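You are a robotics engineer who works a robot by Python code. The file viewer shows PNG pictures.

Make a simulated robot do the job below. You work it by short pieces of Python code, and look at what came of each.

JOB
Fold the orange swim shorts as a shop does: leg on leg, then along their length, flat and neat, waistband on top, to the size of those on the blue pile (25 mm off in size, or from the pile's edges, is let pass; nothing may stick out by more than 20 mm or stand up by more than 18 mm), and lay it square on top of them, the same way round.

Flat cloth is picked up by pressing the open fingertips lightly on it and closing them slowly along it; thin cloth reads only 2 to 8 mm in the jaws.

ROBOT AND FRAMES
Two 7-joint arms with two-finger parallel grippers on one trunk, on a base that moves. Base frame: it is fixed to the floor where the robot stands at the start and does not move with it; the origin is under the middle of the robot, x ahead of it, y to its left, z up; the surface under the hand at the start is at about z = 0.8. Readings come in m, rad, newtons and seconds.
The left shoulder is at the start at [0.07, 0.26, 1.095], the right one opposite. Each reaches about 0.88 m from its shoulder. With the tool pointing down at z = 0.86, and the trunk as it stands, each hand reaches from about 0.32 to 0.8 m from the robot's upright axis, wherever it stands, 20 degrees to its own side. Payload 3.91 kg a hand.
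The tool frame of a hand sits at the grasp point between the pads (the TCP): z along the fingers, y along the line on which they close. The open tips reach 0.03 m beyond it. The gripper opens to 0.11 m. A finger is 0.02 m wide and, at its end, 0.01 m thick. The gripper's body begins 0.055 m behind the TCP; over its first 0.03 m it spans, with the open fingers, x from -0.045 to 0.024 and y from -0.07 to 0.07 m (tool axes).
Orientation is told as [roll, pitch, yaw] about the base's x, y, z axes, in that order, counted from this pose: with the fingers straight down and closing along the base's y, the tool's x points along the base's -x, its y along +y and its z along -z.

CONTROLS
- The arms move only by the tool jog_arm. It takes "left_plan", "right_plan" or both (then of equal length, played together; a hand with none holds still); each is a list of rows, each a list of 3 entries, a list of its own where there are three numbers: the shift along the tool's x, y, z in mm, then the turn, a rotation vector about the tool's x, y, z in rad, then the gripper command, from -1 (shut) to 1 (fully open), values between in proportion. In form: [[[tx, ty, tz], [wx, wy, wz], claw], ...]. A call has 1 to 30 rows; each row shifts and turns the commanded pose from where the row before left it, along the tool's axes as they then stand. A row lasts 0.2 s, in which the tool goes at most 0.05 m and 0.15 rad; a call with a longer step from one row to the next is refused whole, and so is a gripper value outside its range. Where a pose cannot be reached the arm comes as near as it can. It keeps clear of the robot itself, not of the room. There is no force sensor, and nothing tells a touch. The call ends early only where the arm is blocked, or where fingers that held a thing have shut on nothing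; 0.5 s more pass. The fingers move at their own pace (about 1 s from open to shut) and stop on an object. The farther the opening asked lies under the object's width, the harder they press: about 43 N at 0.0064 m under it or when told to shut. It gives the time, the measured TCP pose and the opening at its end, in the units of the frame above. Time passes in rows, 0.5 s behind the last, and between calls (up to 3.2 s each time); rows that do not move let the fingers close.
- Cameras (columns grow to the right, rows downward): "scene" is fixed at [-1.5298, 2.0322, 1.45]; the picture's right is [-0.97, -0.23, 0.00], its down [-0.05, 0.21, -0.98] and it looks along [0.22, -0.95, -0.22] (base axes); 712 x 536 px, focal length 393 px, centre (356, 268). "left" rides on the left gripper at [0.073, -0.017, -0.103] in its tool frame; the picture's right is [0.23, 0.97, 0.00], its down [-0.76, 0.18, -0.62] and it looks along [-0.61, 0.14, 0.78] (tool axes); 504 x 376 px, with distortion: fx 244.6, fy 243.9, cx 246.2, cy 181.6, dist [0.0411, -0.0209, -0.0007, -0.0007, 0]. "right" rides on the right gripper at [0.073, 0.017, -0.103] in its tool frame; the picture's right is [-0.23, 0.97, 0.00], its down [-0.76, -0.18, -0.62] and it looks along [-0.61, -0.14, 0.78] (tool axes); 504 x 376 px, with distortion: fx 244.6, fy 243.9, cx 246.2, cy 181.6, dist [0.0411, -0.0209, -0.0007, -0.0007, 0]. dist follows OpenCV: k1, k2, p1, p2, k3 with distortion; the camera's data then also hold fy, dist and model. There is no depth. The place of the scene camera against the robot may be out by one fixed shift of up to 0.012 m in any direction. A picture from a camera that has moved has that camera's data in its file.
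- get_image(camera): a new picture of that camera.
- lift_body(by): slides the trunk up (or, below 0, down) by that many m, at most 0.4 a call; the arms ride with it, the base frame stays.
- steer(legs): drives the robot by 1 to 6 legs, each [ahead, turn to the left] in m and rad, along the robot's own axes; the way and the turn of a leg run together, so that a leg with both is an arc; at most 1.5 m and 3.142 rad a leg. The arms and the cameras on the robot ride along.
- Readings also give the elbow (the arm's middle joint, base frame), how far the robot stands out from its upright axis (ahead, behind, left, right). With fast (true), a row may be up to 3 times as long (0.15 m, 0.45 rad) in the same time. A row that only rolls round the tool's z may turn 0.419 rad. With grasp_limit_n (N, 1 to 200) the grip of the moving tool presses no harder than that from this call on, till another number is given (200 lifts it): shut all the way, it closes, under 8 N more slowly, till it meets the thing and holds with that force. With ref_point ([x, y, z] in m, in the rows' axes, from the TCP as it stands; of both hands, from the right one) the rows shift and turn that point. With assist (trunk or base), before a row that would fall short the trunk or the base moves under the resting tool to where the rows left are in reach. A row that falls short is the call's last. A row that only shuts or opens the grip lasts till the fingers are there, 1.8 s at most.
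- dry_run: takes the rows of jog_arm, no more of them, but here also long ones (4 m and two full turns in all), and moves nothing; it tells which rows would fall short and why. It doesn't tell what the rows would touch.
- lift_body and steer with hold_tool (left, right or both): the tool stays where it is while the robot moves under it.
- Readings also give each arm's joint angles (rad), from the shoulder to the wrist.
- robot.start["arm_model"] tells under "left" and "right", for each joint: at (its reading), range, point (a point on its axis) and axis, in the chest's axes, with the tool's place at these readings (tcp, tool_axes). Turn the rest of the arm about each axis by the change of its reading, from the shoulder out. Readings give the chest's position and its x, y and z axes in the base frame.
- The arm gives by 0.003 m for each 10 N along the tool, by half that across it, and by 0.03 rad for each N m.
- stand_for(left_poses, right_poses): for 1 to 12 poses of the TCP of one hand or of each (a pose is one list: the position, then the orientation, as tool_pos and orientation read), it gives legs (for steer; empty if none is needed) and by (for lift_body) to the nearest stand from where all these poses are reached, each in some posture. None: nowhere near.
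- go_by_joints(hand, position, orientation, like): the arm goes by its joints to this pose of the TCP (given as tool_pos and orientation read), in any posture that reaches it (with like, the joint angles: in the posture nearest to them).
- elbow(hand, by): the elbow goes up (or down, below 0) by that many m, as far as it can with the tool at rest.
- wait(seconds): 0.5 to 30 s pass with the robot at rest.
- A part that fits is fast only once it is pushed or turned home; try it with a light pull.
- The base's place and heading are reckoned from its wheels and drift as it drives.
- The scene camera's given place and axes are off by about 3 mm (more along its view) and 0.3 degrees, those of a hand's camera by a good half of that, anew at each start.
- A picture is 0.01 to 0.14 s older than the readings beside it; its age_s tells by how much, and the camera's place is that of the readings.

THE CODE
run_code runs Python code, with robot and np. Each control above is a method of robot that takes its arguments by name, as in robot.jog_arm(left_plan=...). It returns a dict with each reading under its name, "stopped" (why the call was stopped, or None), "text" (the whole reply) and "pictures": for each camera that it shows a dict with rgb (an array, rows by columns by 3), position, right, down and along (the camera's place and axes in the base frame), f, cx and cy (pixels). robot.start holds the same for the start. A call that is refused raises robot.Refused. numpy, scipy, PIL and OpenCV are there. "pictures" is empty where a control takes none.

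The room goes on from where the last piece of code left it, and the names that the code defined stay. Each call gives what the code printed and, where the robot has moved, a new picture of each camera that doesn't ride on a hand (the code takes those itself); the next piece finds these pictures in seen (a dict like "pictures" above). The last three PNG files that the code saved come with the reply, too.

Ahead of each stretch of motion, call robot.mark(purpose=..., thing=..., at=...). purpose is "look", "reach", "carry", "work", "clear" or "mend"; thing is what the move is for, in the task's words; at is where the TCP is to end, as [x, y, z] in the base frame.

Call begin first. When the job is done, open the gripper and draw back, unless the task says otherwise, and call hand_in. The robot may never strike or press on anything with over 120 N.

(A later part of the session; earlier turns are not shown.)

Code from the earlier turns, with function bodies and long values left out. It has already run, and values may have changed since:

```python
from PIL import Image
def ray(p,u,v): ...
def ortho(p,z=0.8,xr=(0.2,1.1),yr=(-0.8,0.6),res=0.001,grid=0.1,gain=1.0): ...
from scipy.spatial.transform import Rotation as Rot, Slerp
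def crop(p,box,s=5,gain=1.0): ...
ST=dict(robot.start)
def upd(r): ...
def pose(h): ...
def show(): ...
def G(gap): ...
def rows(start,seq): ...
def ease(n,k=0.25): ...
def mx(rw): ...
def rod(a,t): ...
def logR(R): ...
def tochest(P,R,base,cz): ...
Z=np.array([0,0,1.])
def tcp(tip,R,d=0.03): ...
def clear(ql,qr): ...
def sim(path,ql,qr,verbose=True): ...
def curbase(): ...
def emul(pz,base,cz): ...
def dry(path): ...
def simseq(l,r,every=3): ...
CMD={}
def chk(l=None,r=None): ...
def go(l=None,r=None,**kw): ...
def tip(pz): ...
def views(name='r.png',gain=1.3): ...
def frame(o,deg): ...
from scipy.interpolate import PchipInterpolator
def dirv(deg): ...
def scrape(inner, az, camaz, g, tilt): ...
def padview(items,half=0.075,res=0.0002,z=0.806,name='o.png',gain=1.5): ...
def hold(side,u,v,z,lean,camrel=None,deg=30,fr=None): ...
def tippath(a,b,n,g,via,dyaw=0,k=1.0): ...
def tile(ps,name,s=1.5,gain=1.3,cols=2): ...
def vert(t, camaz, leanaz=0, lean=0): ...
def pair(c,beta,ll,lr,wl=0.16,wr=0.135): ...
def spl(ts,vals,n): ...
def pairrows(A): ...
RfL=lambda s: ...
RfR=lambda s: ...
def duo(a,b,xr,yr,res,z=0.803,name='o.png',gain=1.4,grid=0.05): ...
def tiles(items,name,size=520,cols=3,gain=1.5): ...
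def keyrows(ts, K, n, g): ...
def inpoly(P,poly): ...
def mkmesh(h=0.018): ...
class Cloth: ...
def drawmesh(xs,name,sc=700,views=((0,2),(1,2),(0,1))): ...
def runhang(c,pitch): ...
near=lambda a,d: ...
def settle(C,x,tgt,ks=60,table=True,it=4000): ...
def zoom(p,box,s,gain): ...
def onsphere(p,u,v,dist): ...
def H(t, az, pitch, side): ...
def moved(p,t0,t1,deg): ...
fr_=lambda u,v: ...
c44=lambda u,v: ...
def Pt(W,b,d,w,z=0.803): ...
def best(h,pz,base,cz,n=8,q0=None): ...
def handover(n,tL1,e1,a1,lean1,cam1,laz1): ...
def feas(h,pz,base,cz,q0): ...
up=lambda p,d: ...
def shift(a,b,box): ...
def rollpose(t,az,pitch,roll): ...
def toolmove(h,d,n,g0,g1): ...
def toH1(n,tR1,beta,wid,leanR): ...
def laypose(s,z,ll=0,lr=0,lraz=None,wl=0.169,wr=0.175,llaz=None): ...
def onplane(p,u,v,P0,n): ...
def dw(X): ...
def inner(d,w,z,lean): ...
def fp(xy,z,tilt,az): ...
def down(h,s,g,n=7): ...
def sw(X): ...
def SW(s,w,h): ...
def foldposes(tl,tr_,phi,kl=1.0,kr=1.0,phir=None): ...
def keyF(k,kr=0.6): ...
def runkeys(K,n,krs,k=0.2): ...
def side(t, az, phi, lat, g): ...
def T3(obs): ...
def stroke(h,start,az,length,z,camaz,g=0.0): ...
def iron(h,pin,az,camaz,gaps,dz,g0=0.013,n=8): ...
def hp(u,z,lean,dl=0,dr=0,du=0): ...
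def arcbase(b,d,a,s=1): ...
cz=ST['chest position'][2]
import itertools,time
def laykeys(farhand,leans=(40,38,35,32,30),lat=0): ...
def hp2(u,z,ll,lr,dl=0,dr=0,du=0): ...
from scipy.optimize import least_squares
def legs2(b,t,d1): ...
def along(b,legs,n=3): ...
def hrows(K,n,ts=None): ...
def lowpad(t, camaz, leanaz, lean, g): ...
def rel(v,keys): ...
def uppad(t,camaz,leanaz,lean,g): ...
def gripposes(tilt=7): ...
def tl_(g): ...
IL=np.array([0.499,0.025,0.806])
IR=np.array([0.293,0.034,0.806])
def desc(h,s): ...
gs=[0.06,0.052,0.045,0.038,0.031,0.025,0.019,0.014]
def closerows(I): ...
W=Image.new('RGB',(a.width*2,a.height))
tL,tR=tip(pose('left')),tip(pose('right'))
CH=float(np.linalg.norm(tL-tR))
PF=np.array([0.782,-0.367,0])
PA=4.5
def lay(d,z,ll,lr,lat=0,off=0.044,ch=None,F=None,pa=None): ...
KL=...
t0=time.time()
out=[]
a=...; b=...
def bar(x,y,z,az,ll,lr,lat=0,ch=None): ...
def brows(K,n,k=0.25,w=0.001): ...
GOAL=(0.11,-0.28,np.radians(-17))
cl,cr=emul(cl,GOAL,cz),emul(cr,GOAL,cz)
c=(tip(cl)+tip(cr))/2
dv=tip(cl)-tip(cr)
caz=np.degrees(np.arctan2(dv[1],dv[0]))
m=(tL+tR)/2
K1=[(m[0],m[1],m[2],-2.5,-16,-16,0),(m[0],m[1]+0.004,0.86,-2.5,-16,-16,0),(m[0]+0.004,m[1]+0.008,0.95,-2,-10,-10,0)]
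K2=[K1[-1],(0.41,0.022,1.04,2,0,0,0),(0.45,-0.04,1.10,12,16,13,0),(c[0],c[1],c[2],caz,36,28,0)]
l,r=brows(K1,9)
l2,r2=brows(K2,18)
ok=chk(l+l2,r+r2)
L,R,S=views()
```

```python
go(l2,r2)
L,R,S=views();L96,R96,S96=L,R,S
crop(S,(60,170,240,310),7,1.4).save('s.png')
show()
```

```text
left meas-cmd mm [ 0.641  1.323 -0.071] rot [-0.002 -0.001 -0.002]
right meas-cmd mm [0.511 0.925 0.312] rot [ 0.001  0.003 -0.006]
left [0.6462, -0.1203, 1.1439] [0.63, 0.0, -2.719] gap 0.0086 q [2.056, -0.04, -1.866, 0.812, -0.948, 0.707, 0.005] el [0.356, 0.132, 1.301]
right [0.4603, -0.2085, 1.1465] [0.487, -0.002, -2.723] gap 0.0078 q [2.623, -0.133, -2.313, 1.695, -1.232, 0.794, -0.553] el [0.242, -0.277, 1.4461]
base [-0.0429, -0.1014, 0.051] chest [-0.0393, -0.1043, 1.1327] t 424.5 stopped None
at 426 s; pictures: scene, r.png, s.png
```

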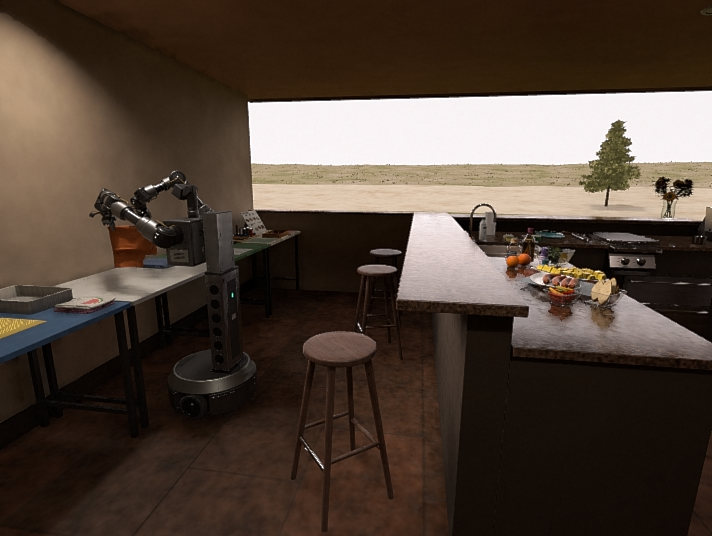

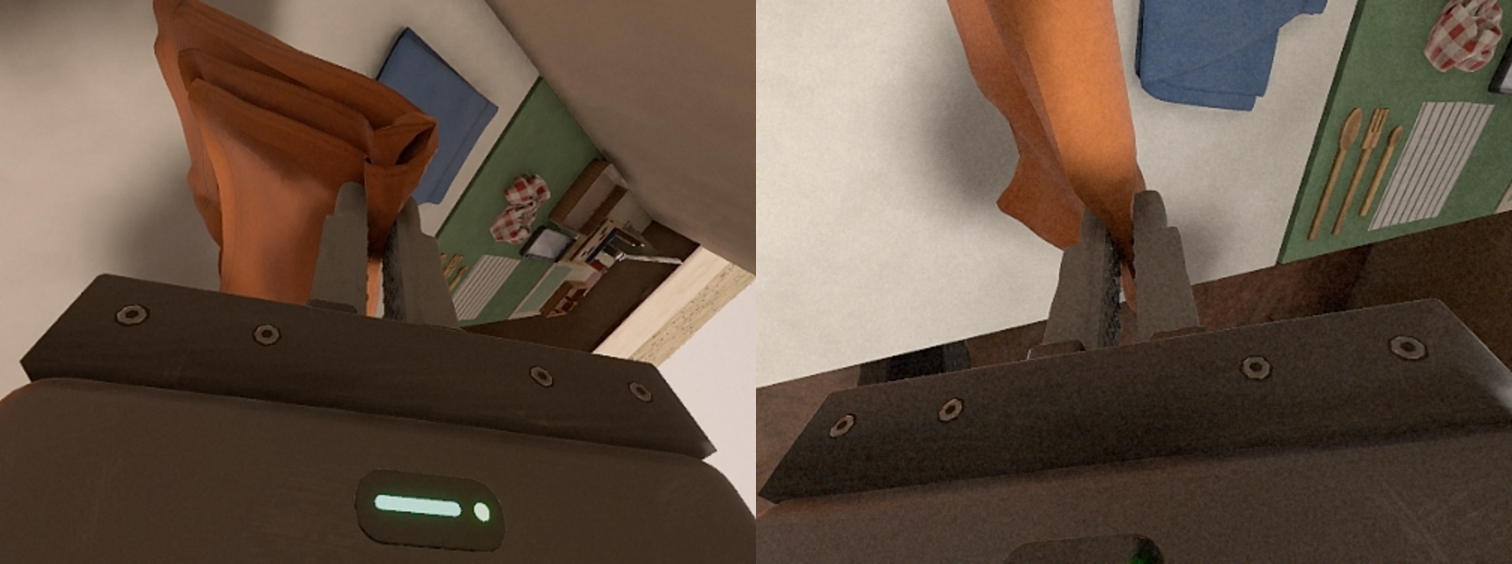

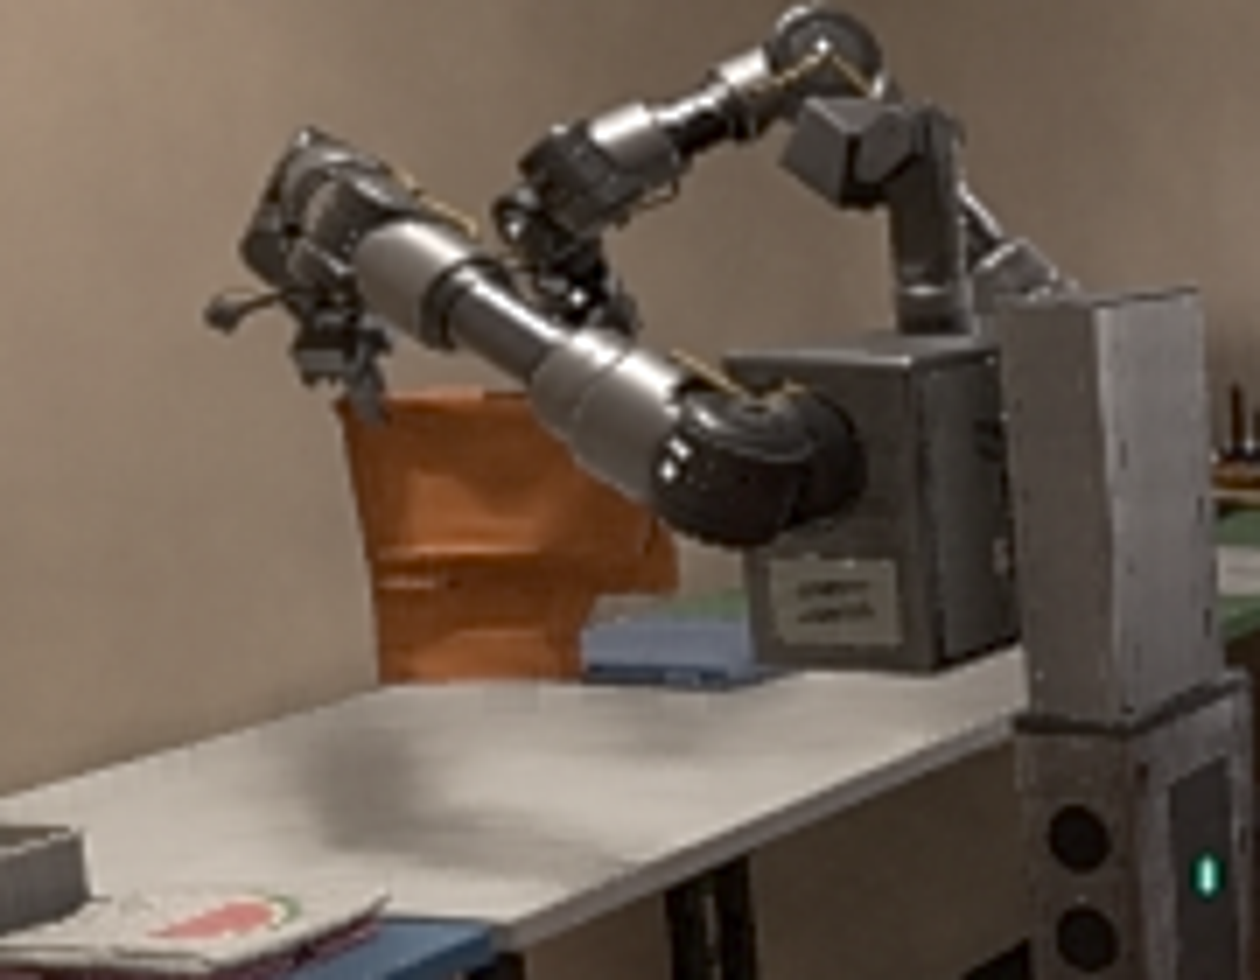

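```python
b0=curbase()
def f(p):
    e=arcbase(arcbase(b0,-0.06,p[0]),p[1],p[2]);return [e[0]-0.11,e[1]+0.28,0.3*(e[2]-np.radians(-17))]
p=least_squares(f,[-1.2,0.27,0.9]).x;legs=[[-0.06,float(p[0])],[float(p[1]),float(p[2])]];print(legs)
edge=lambda y:0.123+(0.31-y)*0.097/1.085
good=True
Pl=tochest(*pose('left'),b0,cz)[0]
for b in along(b0,legs,5):
    Rz=rod(Z,b[2]);c=np.array([b[0],b[1],0])+Rz@np.array([-0.03,0.11,0]);h=np.array([b[0],b[1],0])+Rz@Pl
    print(np.round([b[0],b[1],np.degrees(b[2])],3),'col %.3f'%(edge(c[1])-c[0]),'left hand',h[:2].round(2));good&=edge(c[1])-c[0]>0.04 and h[1]>-0.85 and h[0]<0.78
if good:
    robot.mark(purpose='carry',thing='orange swim shorts',at=[0.752,-0.55,1.144])
    res=upd(robot.steer(legs=legs));print(res['stopped'])
    for h in CMD: CMD[h]=pose(h)
    L,R,S=views();L97,R97,S97=L,R,S
    crop(S,(90,170,270,310),7,1.4).save('s.png')
    duo(L,R,(0.42,0.9),(-0.76,-0.28),0.0007,z=0.828,name='o.png')
    show()
```

```text
[[-0.06, -1.3985442468132465], [0.3030639344115611, 1.0508382739742104]]
[ -0.055  -0.1   -13.104] col 0.209 left hand [ 0.6  -0.31]
[ -0.066  -0.096 -29.13 ] col 0.188 left hand [ 0.51 -0.48]
[ -0.076  -0.089 -45.156] col 0.168 left hand [ 0.37 -0.61]
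[ -0.083  -0.079 -61.182] col 0.151 left hand [ 0.2  -0.71]
[ -0.087  -0.068 -77.209] col 0.138 left hand [ 0.01 -0.75]
[ -0.067  -0.125 -65.167] col 0.136 left hand [ 0.17 -0.77]
[ -0.036  -0.177 -53.125] col 0.125 left hand [ 0.33 -0.76]
[  0.005  -0.222 -41.083] col 0.107 left hand [ 0.49 -0.71]
[  0.054  -0.256 -29.042] col 0.082 left hand [ 0.63 -0.64]
[  0.11  -0.28 -17.  ] col 0.052 left hand [ 0.75 -0.53]
None
left [0.7435, -0.547, 1.1444] [0.628, 0.002, -3.081] gap 0.0086 q [2.058, -0.04, -1.862, 0.817, -0.951, 0.696, 0.012] el [0.565, -0.206, 1.301]
right [0.5383, -0.5617, 1.1469] [0.492, -0.002, -3.086] gap 0.0073 q [2.625, -0.134, -2.313, 1.698, -1.236, 0.791, -0.559] el [0.31, -0.546, 1.446]
base [0.1113, -0.2839, -0.32] chest [0.1104, -0.2838, 1.1327] t 433.3 stopped None
at 435 s; pictures: scene, r.png, s.png, o.png
```

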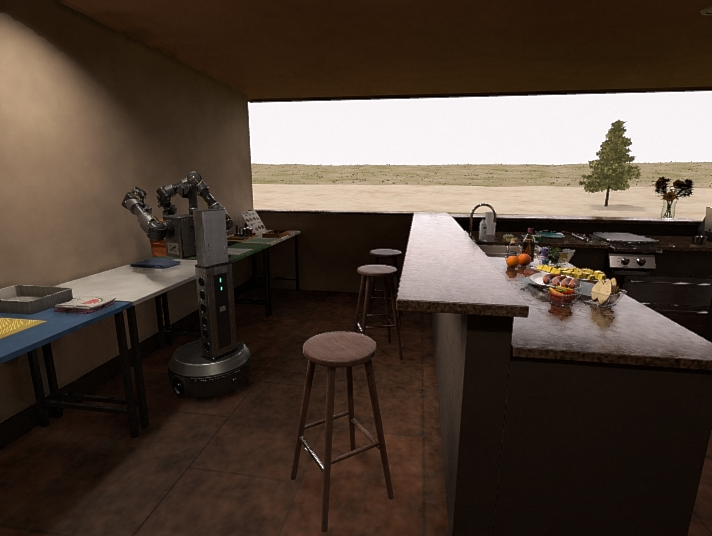

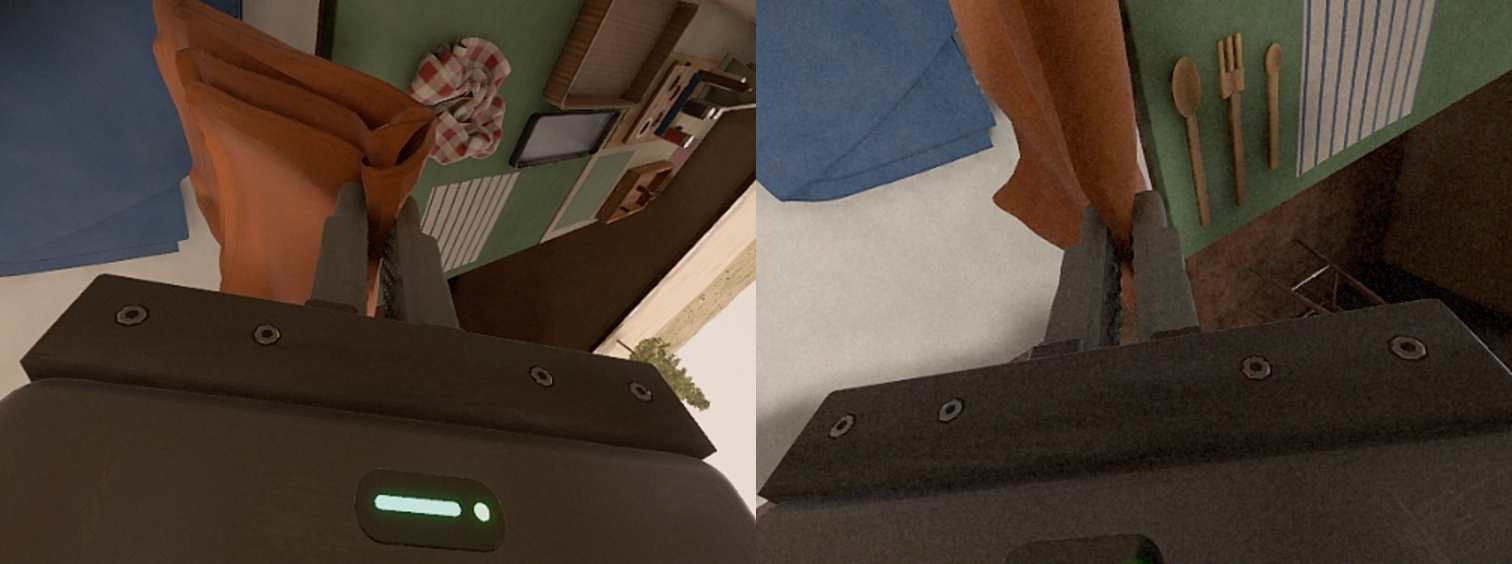

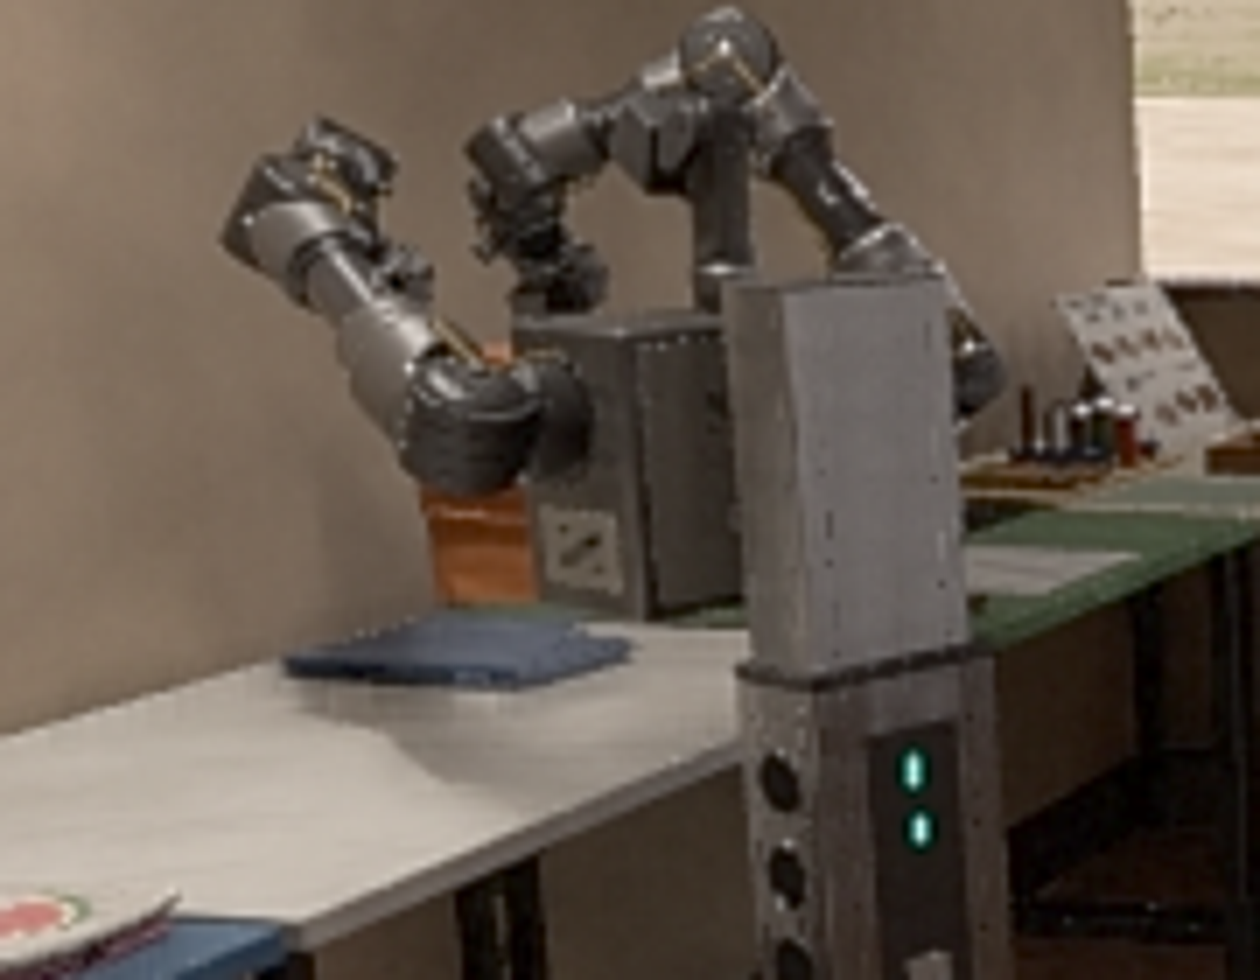

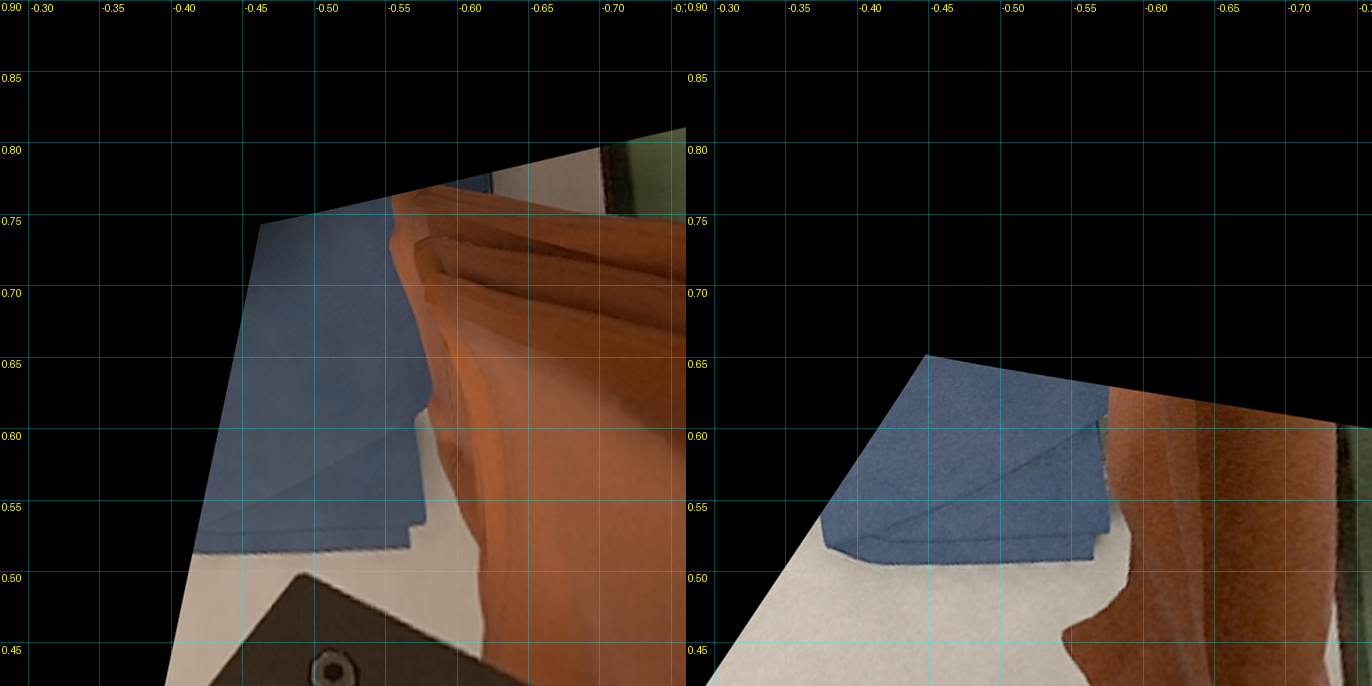

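```python
ims=[ortho(p,0.826,(0.44,0.86),(-0.74,-0.32),0.0006,0.05,1.8) for p in (L96,R96,L97,R97)]
w,h_=ims[0].size;W=Image.new('RGB',(2*w,2*h_))
for i,im in enumerate(ims):W.paste(im,((i%2)*w,(i//2)*h_))
W.save('o.png')
ims=[ortho(p,0.80,(0.15,0.9),(-1.15,-0.65),0.001,0.05,1.8) for p in (R96,R97,L96,L97)]
w,h_=ims[0].size;W=Image.new('RGB',(4*w,h_))
for i,im in enumerate(ims):W.paste(im,(i*w,0))
W.save('z.png')
```

```text
at 435 s; pictures: o.png, z.png
```

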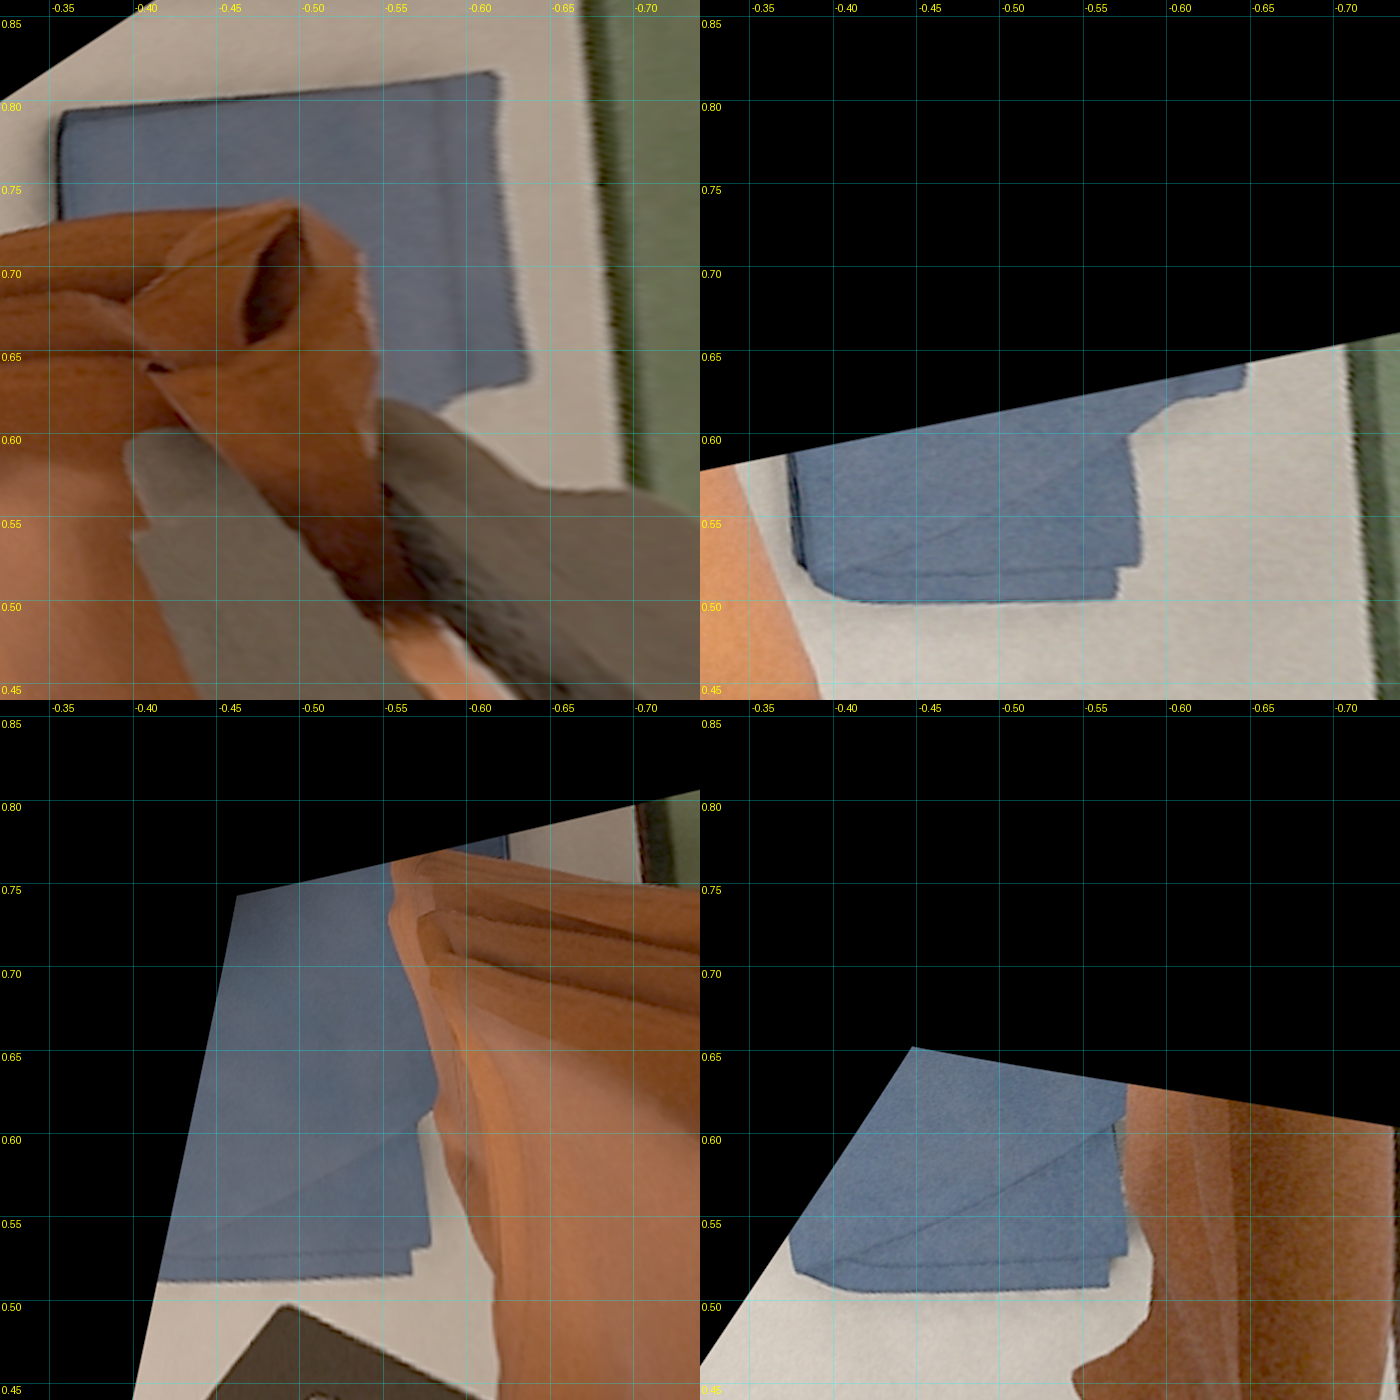

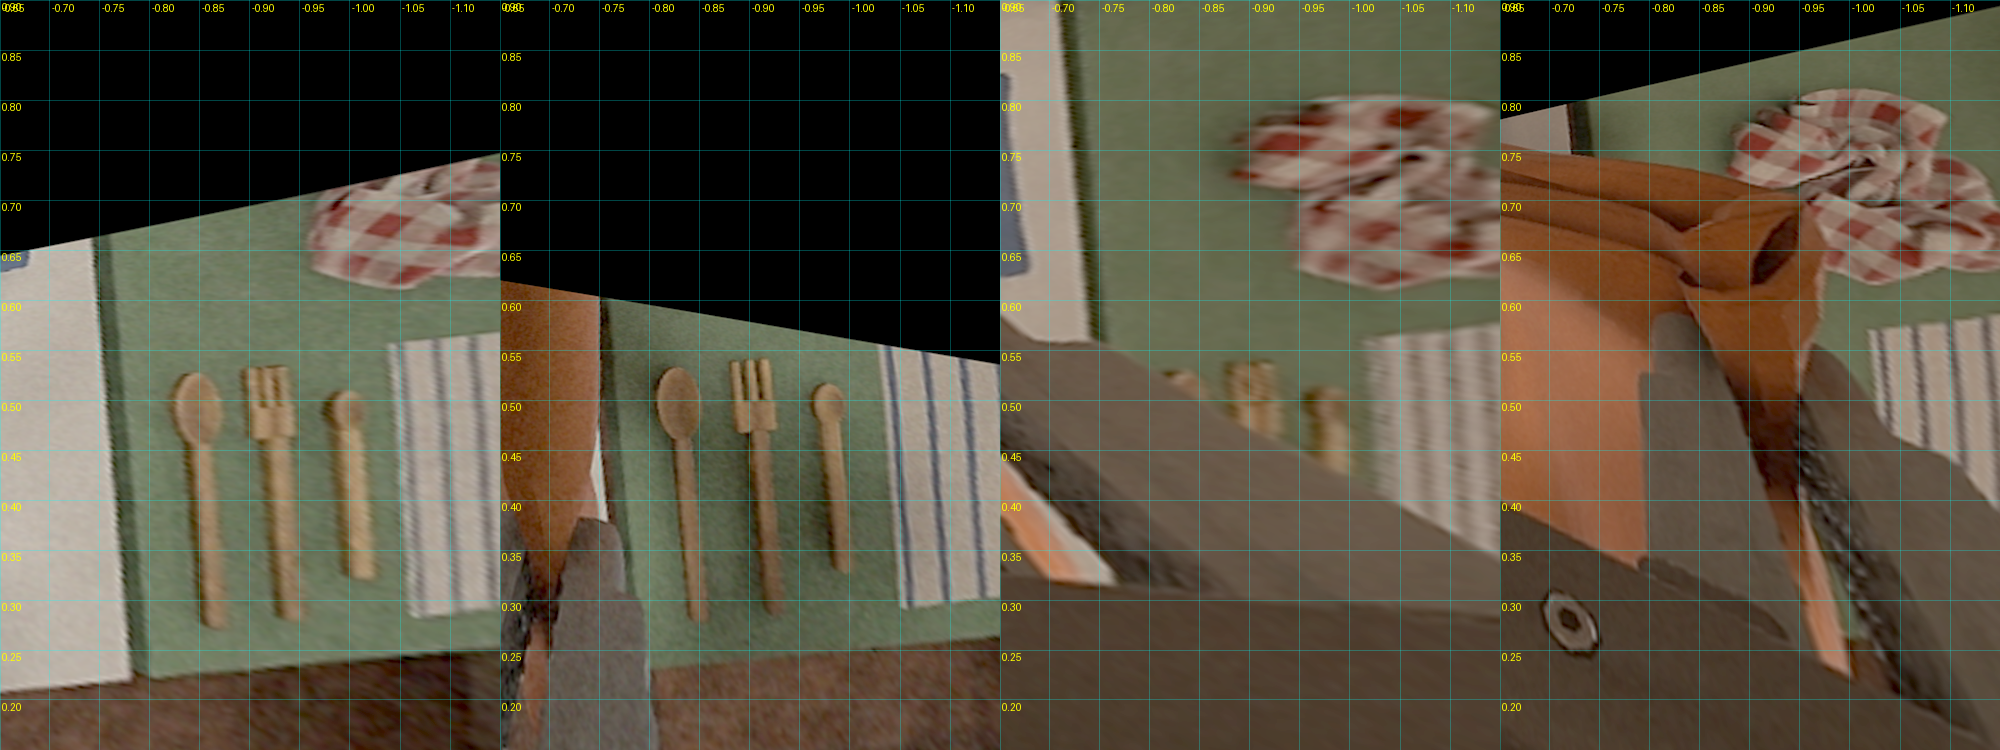

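```python
PF=np.array([0.797,-0.354,0]);PA=5.0
ortho(L96,0.80,(0.7,1.0),(-1.1,-0.4),0.0007,0.05,1.8).save('o.png')
L,R,S=views();L98,R98,S98=L,R,S
crop(S,(120,215,200,280),14,1.5).save('s.png')
for p in (L,R):print(np.round(p['position'],3))
def lrows(K,n,k=0.2,off=0.05):
    K=np.array(K,float);ts=np.r_[0,np.cumsum(np.hypot(np.diff(K[:,0]),np.diff(K[:,1])))]
    f=PchipInterpolator(ts,K);l=[];r=[]
    for s in ease(n,k):
        a,b=lay(*f(s*ts[-1]),off=off);l.append((*a,-1));r.append((*b,-1))
    return l,r
KL=[(0.32,1.09,50,35,8),(0.32,1.045,50,35,8),(0.29,1.01,47,33,7),(0.245,0.98,42,31,5),(0.19,0.95,37,29,3),(0.12,0.90,33,27,1),(0.07,0.862,31,25,0),(0.045,0.84,30,24,0),(-0.02,0.845,12,6,0)]
b=curbase()
path=[('%d'%i,b,cz,*lay(*k,off=0.05)) for i,k in enumerate(KL)]
sim(path,ST['left_joint angles'],ST['right_joint angles'])
print(dry(path))
for k in KL:
    a=lay(*k,off=0.05)[0];print((a[0]+a[1]@np.array([0.073,-0.017,-0.103])).round(3),end=' ')
```

```text
[ 0.811 -0.468  1.218]
[ 0.61  -0.524  1.246]
0 L 0.000 0.00 [ 1.87 -0.22 -1.77  0.57 -0.73  0.42  0.04] R 0.000 0.00 [ 2.45  0.02 -2.37  1.66 -1.38  0.47 -0.76] arm 0.060 chest 0.218
1 L 0.000 0.00 [ 1.78 -0.18 -1.67  0.63 -0.74  0.29 -0.05] R 0.000 0.00 [ 2.36  0.04 -2.35  1.72 -1.36  0.39 -0.66] arm 0.060 chest 0.221
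2 L 0.000 0.00 [ 1.72 -0.09 -1.58  0.78 -0.82  0.18 -0.12] R 0.000 0.00 [ 2.3   0.02 -2.31  1.76 -1.34  0.37 -0.55] arm 0.061 chest 0.218
3 L 0.000 0.00 [ 1.69  0.01 -1.56  0.91 -0.91  0.15 -0.13] R 0.000 0.00 [ 2.26 -0.05 -2.26  1.78 -1.31  0.37 -0.43] arm 0.063 chest 0.212
4 L 0.000 0.00 [ 1.68  0.12 -1.58  1.07 -0.97  0.15 -0.12] R 0.000 0.00 [ 2.2  -0.14 -2.21  1.77 -1.29  0.39 -0.3 ] arm 0.065 chest 0.206
5 L 0.000 0.00 [ 1.62  0.28 -1.61  1.26 -0.99  0.13 -0.13] R 0.000 0.00 [ 2.1  -0.27 -2.16  1.71 -1.28  0.37 -0.18] arm 0.069 chest 0.197
6 L 0.000 0.00 [ 1.57  0.39 -1.63  1.36 -0.98  0.1  -0.16] R 0.000 0.00 [ 2.   -0.36 -2.13  1.63 -1.29  0.34 -0.12] arm 0.071 chest 0.192
7 L 0.000 0.00 [ 1.53  0.44 -1.62  1.41 -0.98  0.08 -0.18] R 0.000 0.00 [ 1.87 -0.38 -2.04  1.55 -1.43  0.25 -0.15] arm 0.071 chest 0.192
8 L 0.000 0.00 [ 1.72  0.37 -1.87  1.4  -1.14  0.2  -0.1 ] R 0.000 0.00 [ 1.9  -0.29 -1.96  1.62 -1.18  0.28 -0.09] arm 0.071 chest 0.200
every row is in reach
[ 0.818 -0.553  1.168] [ 0.818 -0.553  1.123] [ 0.819 -0.528  1.094] [ 0.82  -0.492  1.072] [ 0.821 -0.446  1.049] [ 0.82  -0.385  1.003] [ 0.819 -0.339  0.967] [ 0.817 -0.316  0.947] [ 0.814 -0.288  0.972]
at 437 s; pictures: scene, o.png, r.png, s.png
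```

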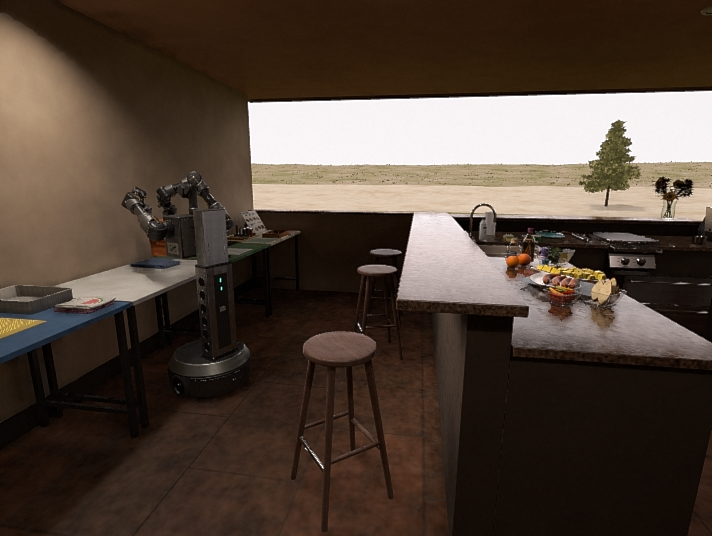

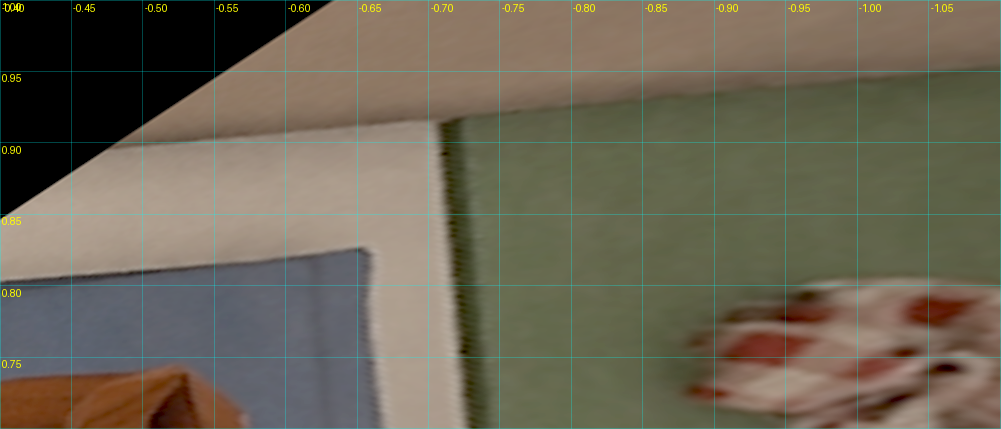

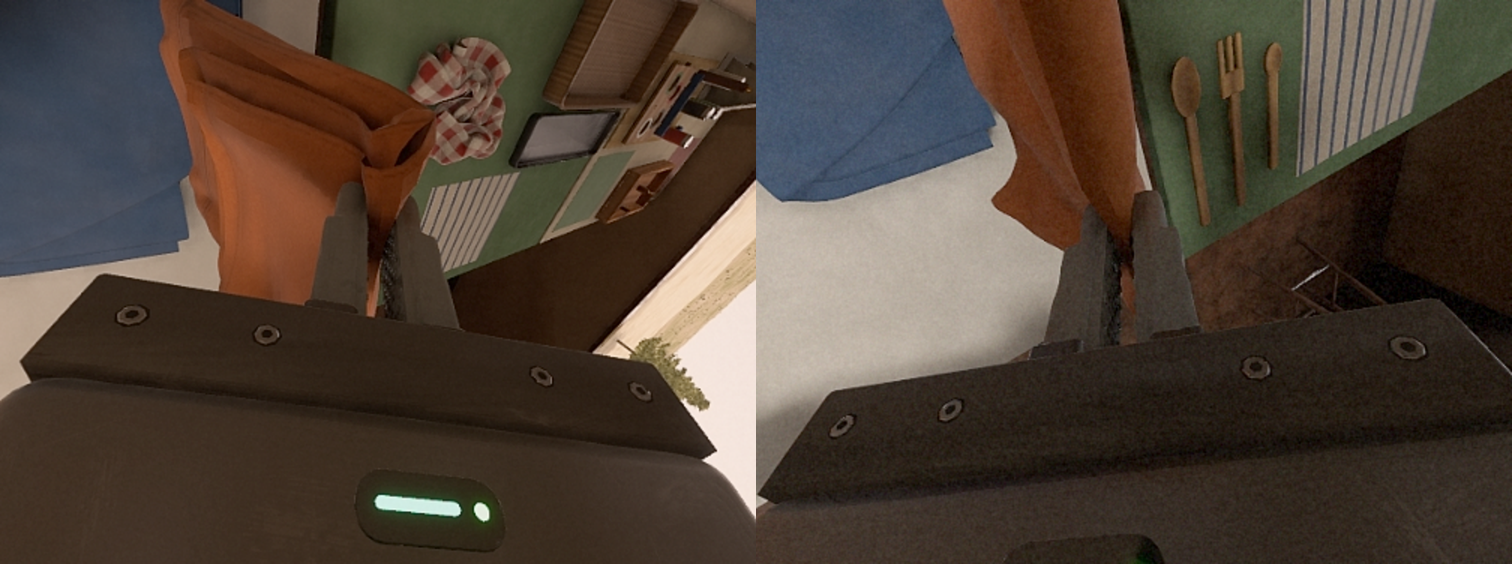

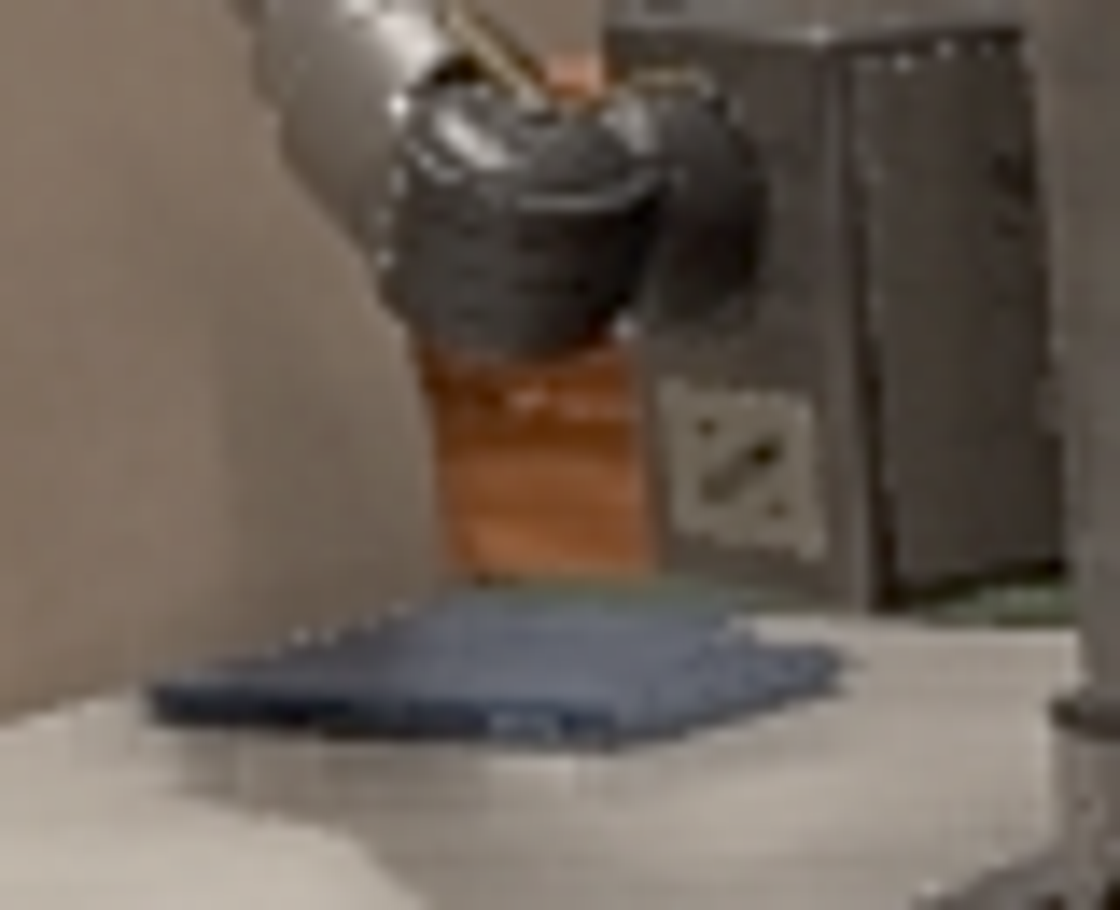

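```python
def aty(p,uv,y):
    d=ray(p,*uv) if ray.__code__.co_argcount==3 else ray(p,uv)
    if isinstance(d,tuple): d=d[1]
    o=np.array(p['position']);return (o+d*(y-o[1])/d[1]).round(3)
for n,uv,y in [('waist far',(151.8-.5,256.3-.5),-0.55),('hem T',(158-.5,243.4-.5),-0.55),('pile FL',(130.7-.5,263.8-.5),-0.357),('pile FR',(150.7-.5,257.8-.5),-0.624),('pile near fold',(163.5-.5,266-.5),-0.38)]:
    print(n,aty(S,uv,y))
print('S96');
for n,uv,y in [('waist far',(60+380/7-.5,170+681/7-.5),-0.12),('waist near',(60+583/7-.5,170+681/7-.5),-0.20),('hem B',(60+385/7-.5,170+583/7-.5),-0.125),('hem T',(60+400/7-.5,170+553/7-.5),-0.13),('hem outer',(60+678/7-.5,170+590/7-.5),-0.22),('top',(60+337/7-.5,170+400/7-.5),-0.125)]:
    print(n,aty(S96,uv,y))
print(tip(pose('left')),tip(pose('right')))
```

```text
waist far [ 0.728 -0.55   0.871]
hem T [ 0.658 -0.55   0.976]
pile FL [ 0.75  -0.357  0.85 ]
pile FR [ 0.805 -0.624  0.842]
pile near fold [ 0.488 -0.38   0.841]
S96
waist far [ 0.66  -0.12   0.879]
waist near [ 0.501 -0.2    0.87 ]
hem B [ 0.643 -0.125  0.975]
hem T [ 0.626 -0.13   1.004]
hem outer [ 0.397 -0.22   0.961]
top [ 0.67  -0.125  1.15 ]
[ 0.745 -0.565  1.12 ] [ 0.539 -0.576  1.12 ]
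at 437 s; pictures: none, as the robot has not moved
```

```python
Up,Vp=dirv(PA+90),dirv(PA)
tL,tR=tip(pose('left')),tip(pose('right'))
print([(round((PF-t)@Up,4),round((PF-t)@Vp,4)) for t in (tL,tR)])
KA=[(0.205,1.12,36,28,0),(0.29,1.112,50,36,5),(0.342,1.087,60,42,8),(0.348,1.058,60,42,8),(0.325,1.047,57,40,8),(0.295,1.036,52,37,7),(0.272,1.01,48,34,6),(0.25,0.98,44,32,5),(0.21,0.962,39,29,3)]
KB=[KA[-1],(0.17,0.943,36,27,2),(0.12,0.912,33,24,1),(0.07,0.872,31,21,0),(0.042,0.852,30,19,0)]
l,r=lrows(KA,24,0.15);l2,r2=lrows(KB,12)
# blend the small start offset out over the first rows
for h,s in (('left',l),('right',r)):
    a=lay(*KA[0],off=0.05)[0 if h=='left' else 1];dP=CMD[h][0]-a[0];dR=logR(CMD[h][1]@a[1].T);print(h,dP,dR)
    for i in range(7):
        k=1-(i+1)/8;s[i]=(s[i][0]+dP*k,Rot.from_rotvec(dR*k).as_matrix()@s[i][1],-1)
print(mx(rows(CMD['left'],l)),mx(rows(CMD['right'],r)));chk(l,r)
simseq(l+l2,r+r2,3)
```

```text
[(np.float64(0.2052), np.float64(0.0705)), (np.float64(0.1985), np.float64(0.2763))]
left [-0.02  -0.002  0.   ] [ 0.    -0.002 -0.027]
right [-0.021  0.005  0.   ] [-0.003  0.002 -0.032]
(np.float64(17.874198863165866), np.float64(0.06683129581266549)) (np.float64(18.627830201072804), np.float64(0.03756008919052243))
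every row is in reach
 0 L 0.000 0.00 [ 2.05 -0.05 -1.84  0.8  -0.96  0.68 -0.  ] R 0.000 0.00 [ 2.58 -0.11 -2.26  1.68 -1.33  0.75 -0.6 ] arm 0.071 chest 0.202
 3 L 0.000 0.00 [ 1.98 -0.08 -1.75  0.74 -0.9   0.55  0.  ] R 0.000 0.00 [ 2.55 -0.08 -2.32  1.67 -1.36  0.66 -0.68] arm 0.068 chest 0.205
 6 L 0.000 0.00 [ 1.88 -0.12 -1.65  0.69 -0.79  0.39 -0.02] R 0.000 0.00 [ 2.5  -0.05 -2.38  1.66 -1.38  0.54 -0.74] arm 0.064 chest 0.210
 9 L 0.000 0.00 [ 1.75 -0.15 -1.54  0.67 -0.65  0.21 -0.08] R 0.000 0.00 [ 2.43 -0.01 -2.42  1.68 -1.4   0.39 -0.74] arm 0.060 chest 0.215
12 L 0.000 0.00 [ 1.68 -0.13 -1.5   0.72 -0.67  0.14 -0.14] R 0.000 0.00 [ 2.36  0.   -2.4   1.72 -1.39  0.34 -0.65] arm 0.060 chest 0.217
15 L 0.000 0.00 [ 1.7  -0.04 -1.48  0.85 -0.82  0.12 -0.14] R 0.000 0.00 [ 2.35 -0.03 -2.34  1.75 -1.35  0.4  -0.56] arm 0.062 chest 0.212
18 L 0.000 0.00 [ 1.67  0.01 -1.5   0.91 -0.88  0.12 -0.16] R 0.000 0.00 [ 2.28 -0.04 -2.29  1.78 -1.32  0.37 -0.46] arm 0.064 chest 0.212
21 L 0.000 0.00 [ 1.67  0.06 -1.54  0.97 -0.94  0.14 -0.15] R 0.000 0.00 [ 2.23 -0.08 -2.24  1.78 -1.3   0.37 -0.38] arm 0.066 chest 0.210
24 L 0.000 0.00 [ 1.68  0.1  -1.57  1.02 -0.97  0.16 -0.14] R 0.000 0.00 [ 2.22 -0.1  -2.22  1.78 -1.29  0.39 -0.34] arm 0.067 chest 0.208
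27 L 0.000 0.00 [ 1.67  0.2  -1.6   1.17 -0.99  0.16 -0.11] R 0.000 0.00 [ 2.17 -0.17 -2.17  1.76 -1.27  0.4  -0.25] arm 0.069 chest 0.203
30 L 0.000 0.00 [ 1.63  0.31 -1.63  1.3  -0.99  0.14 -0.12] R 0.000 0.00 [ 2.1  -0.24 -2.13  1.72 -1.26  0.38 -0.17] arm 0.071 chest 0.199
33 L 0.000 0.00 [ 1.58  0.41 -1.63  1.39 -0.98  0.11 -0.15] R 0.000 0.00 [ 2.   -0.31 -2.09  1.66 -1.26  0.34 -0.12] arm 0.074 chest 0.198
35 L 0.000 0.00 [ 1.56  0.45 -1.63  1.43 -0.99  0.09 -0.16] R 0.000 0.00 [ 1.97 -0.34 -2.08  1.63 -1.26  0.32 -0.11] arm 0.074 chest 0.196
at 437 s; pictures: scene
```

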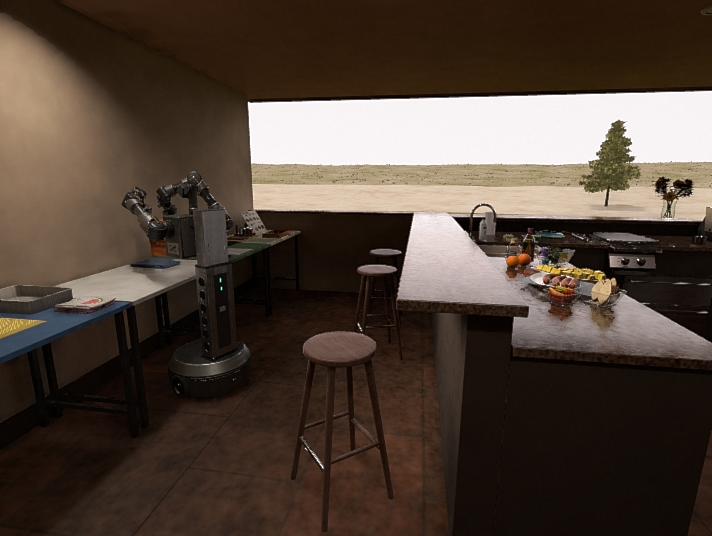

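```python
robot.mark(purpose='carry',thing='orange swim shorts',at=[float(v) for v in l2[-1][0]])
go(l,r)
L,R,S=views(gain=1.6);L99,R99,S99=L,R,S
crop(S,(120,215,200,280),14,1.5).save('s.png')
duo(L,R,(0.42,0.9),(-0.76,-0.28),0.0007,z=0.828,name='o.png',gain=1.8)
show()
```

```text
left meas-cmd mm [0.014 0.314 0.218] rot [-0.003  0.002  0.003]
right meas-cmd mm [0.437 0.075 0.061] rot [-0.004  0.002 -0.002]
left [0.7623, -0.5486, 0.9855] [0.684, 0.038, -3.018] gap 0.0084 q [1.775, 0.084, -1.812, 1.068, -0.757, 0.288, 0.042] el [0.613, -0.173, 1.202]
right [0.56, -0.5709, 0.9883] [0.51, -0.002, -3.056] gap 0.007 q [2.267, -0.124, -2.29, 1.787, -1.213, 0.419, -0.335] el [0.401, -0.579, 1.356]
base [0.1112, -0.2839, -0.32] chest [0.1106, -0.2837, 1.1324] t 441.9 stopped None
at 442 s; pictures: scene, r.png, s.png, o.png
```

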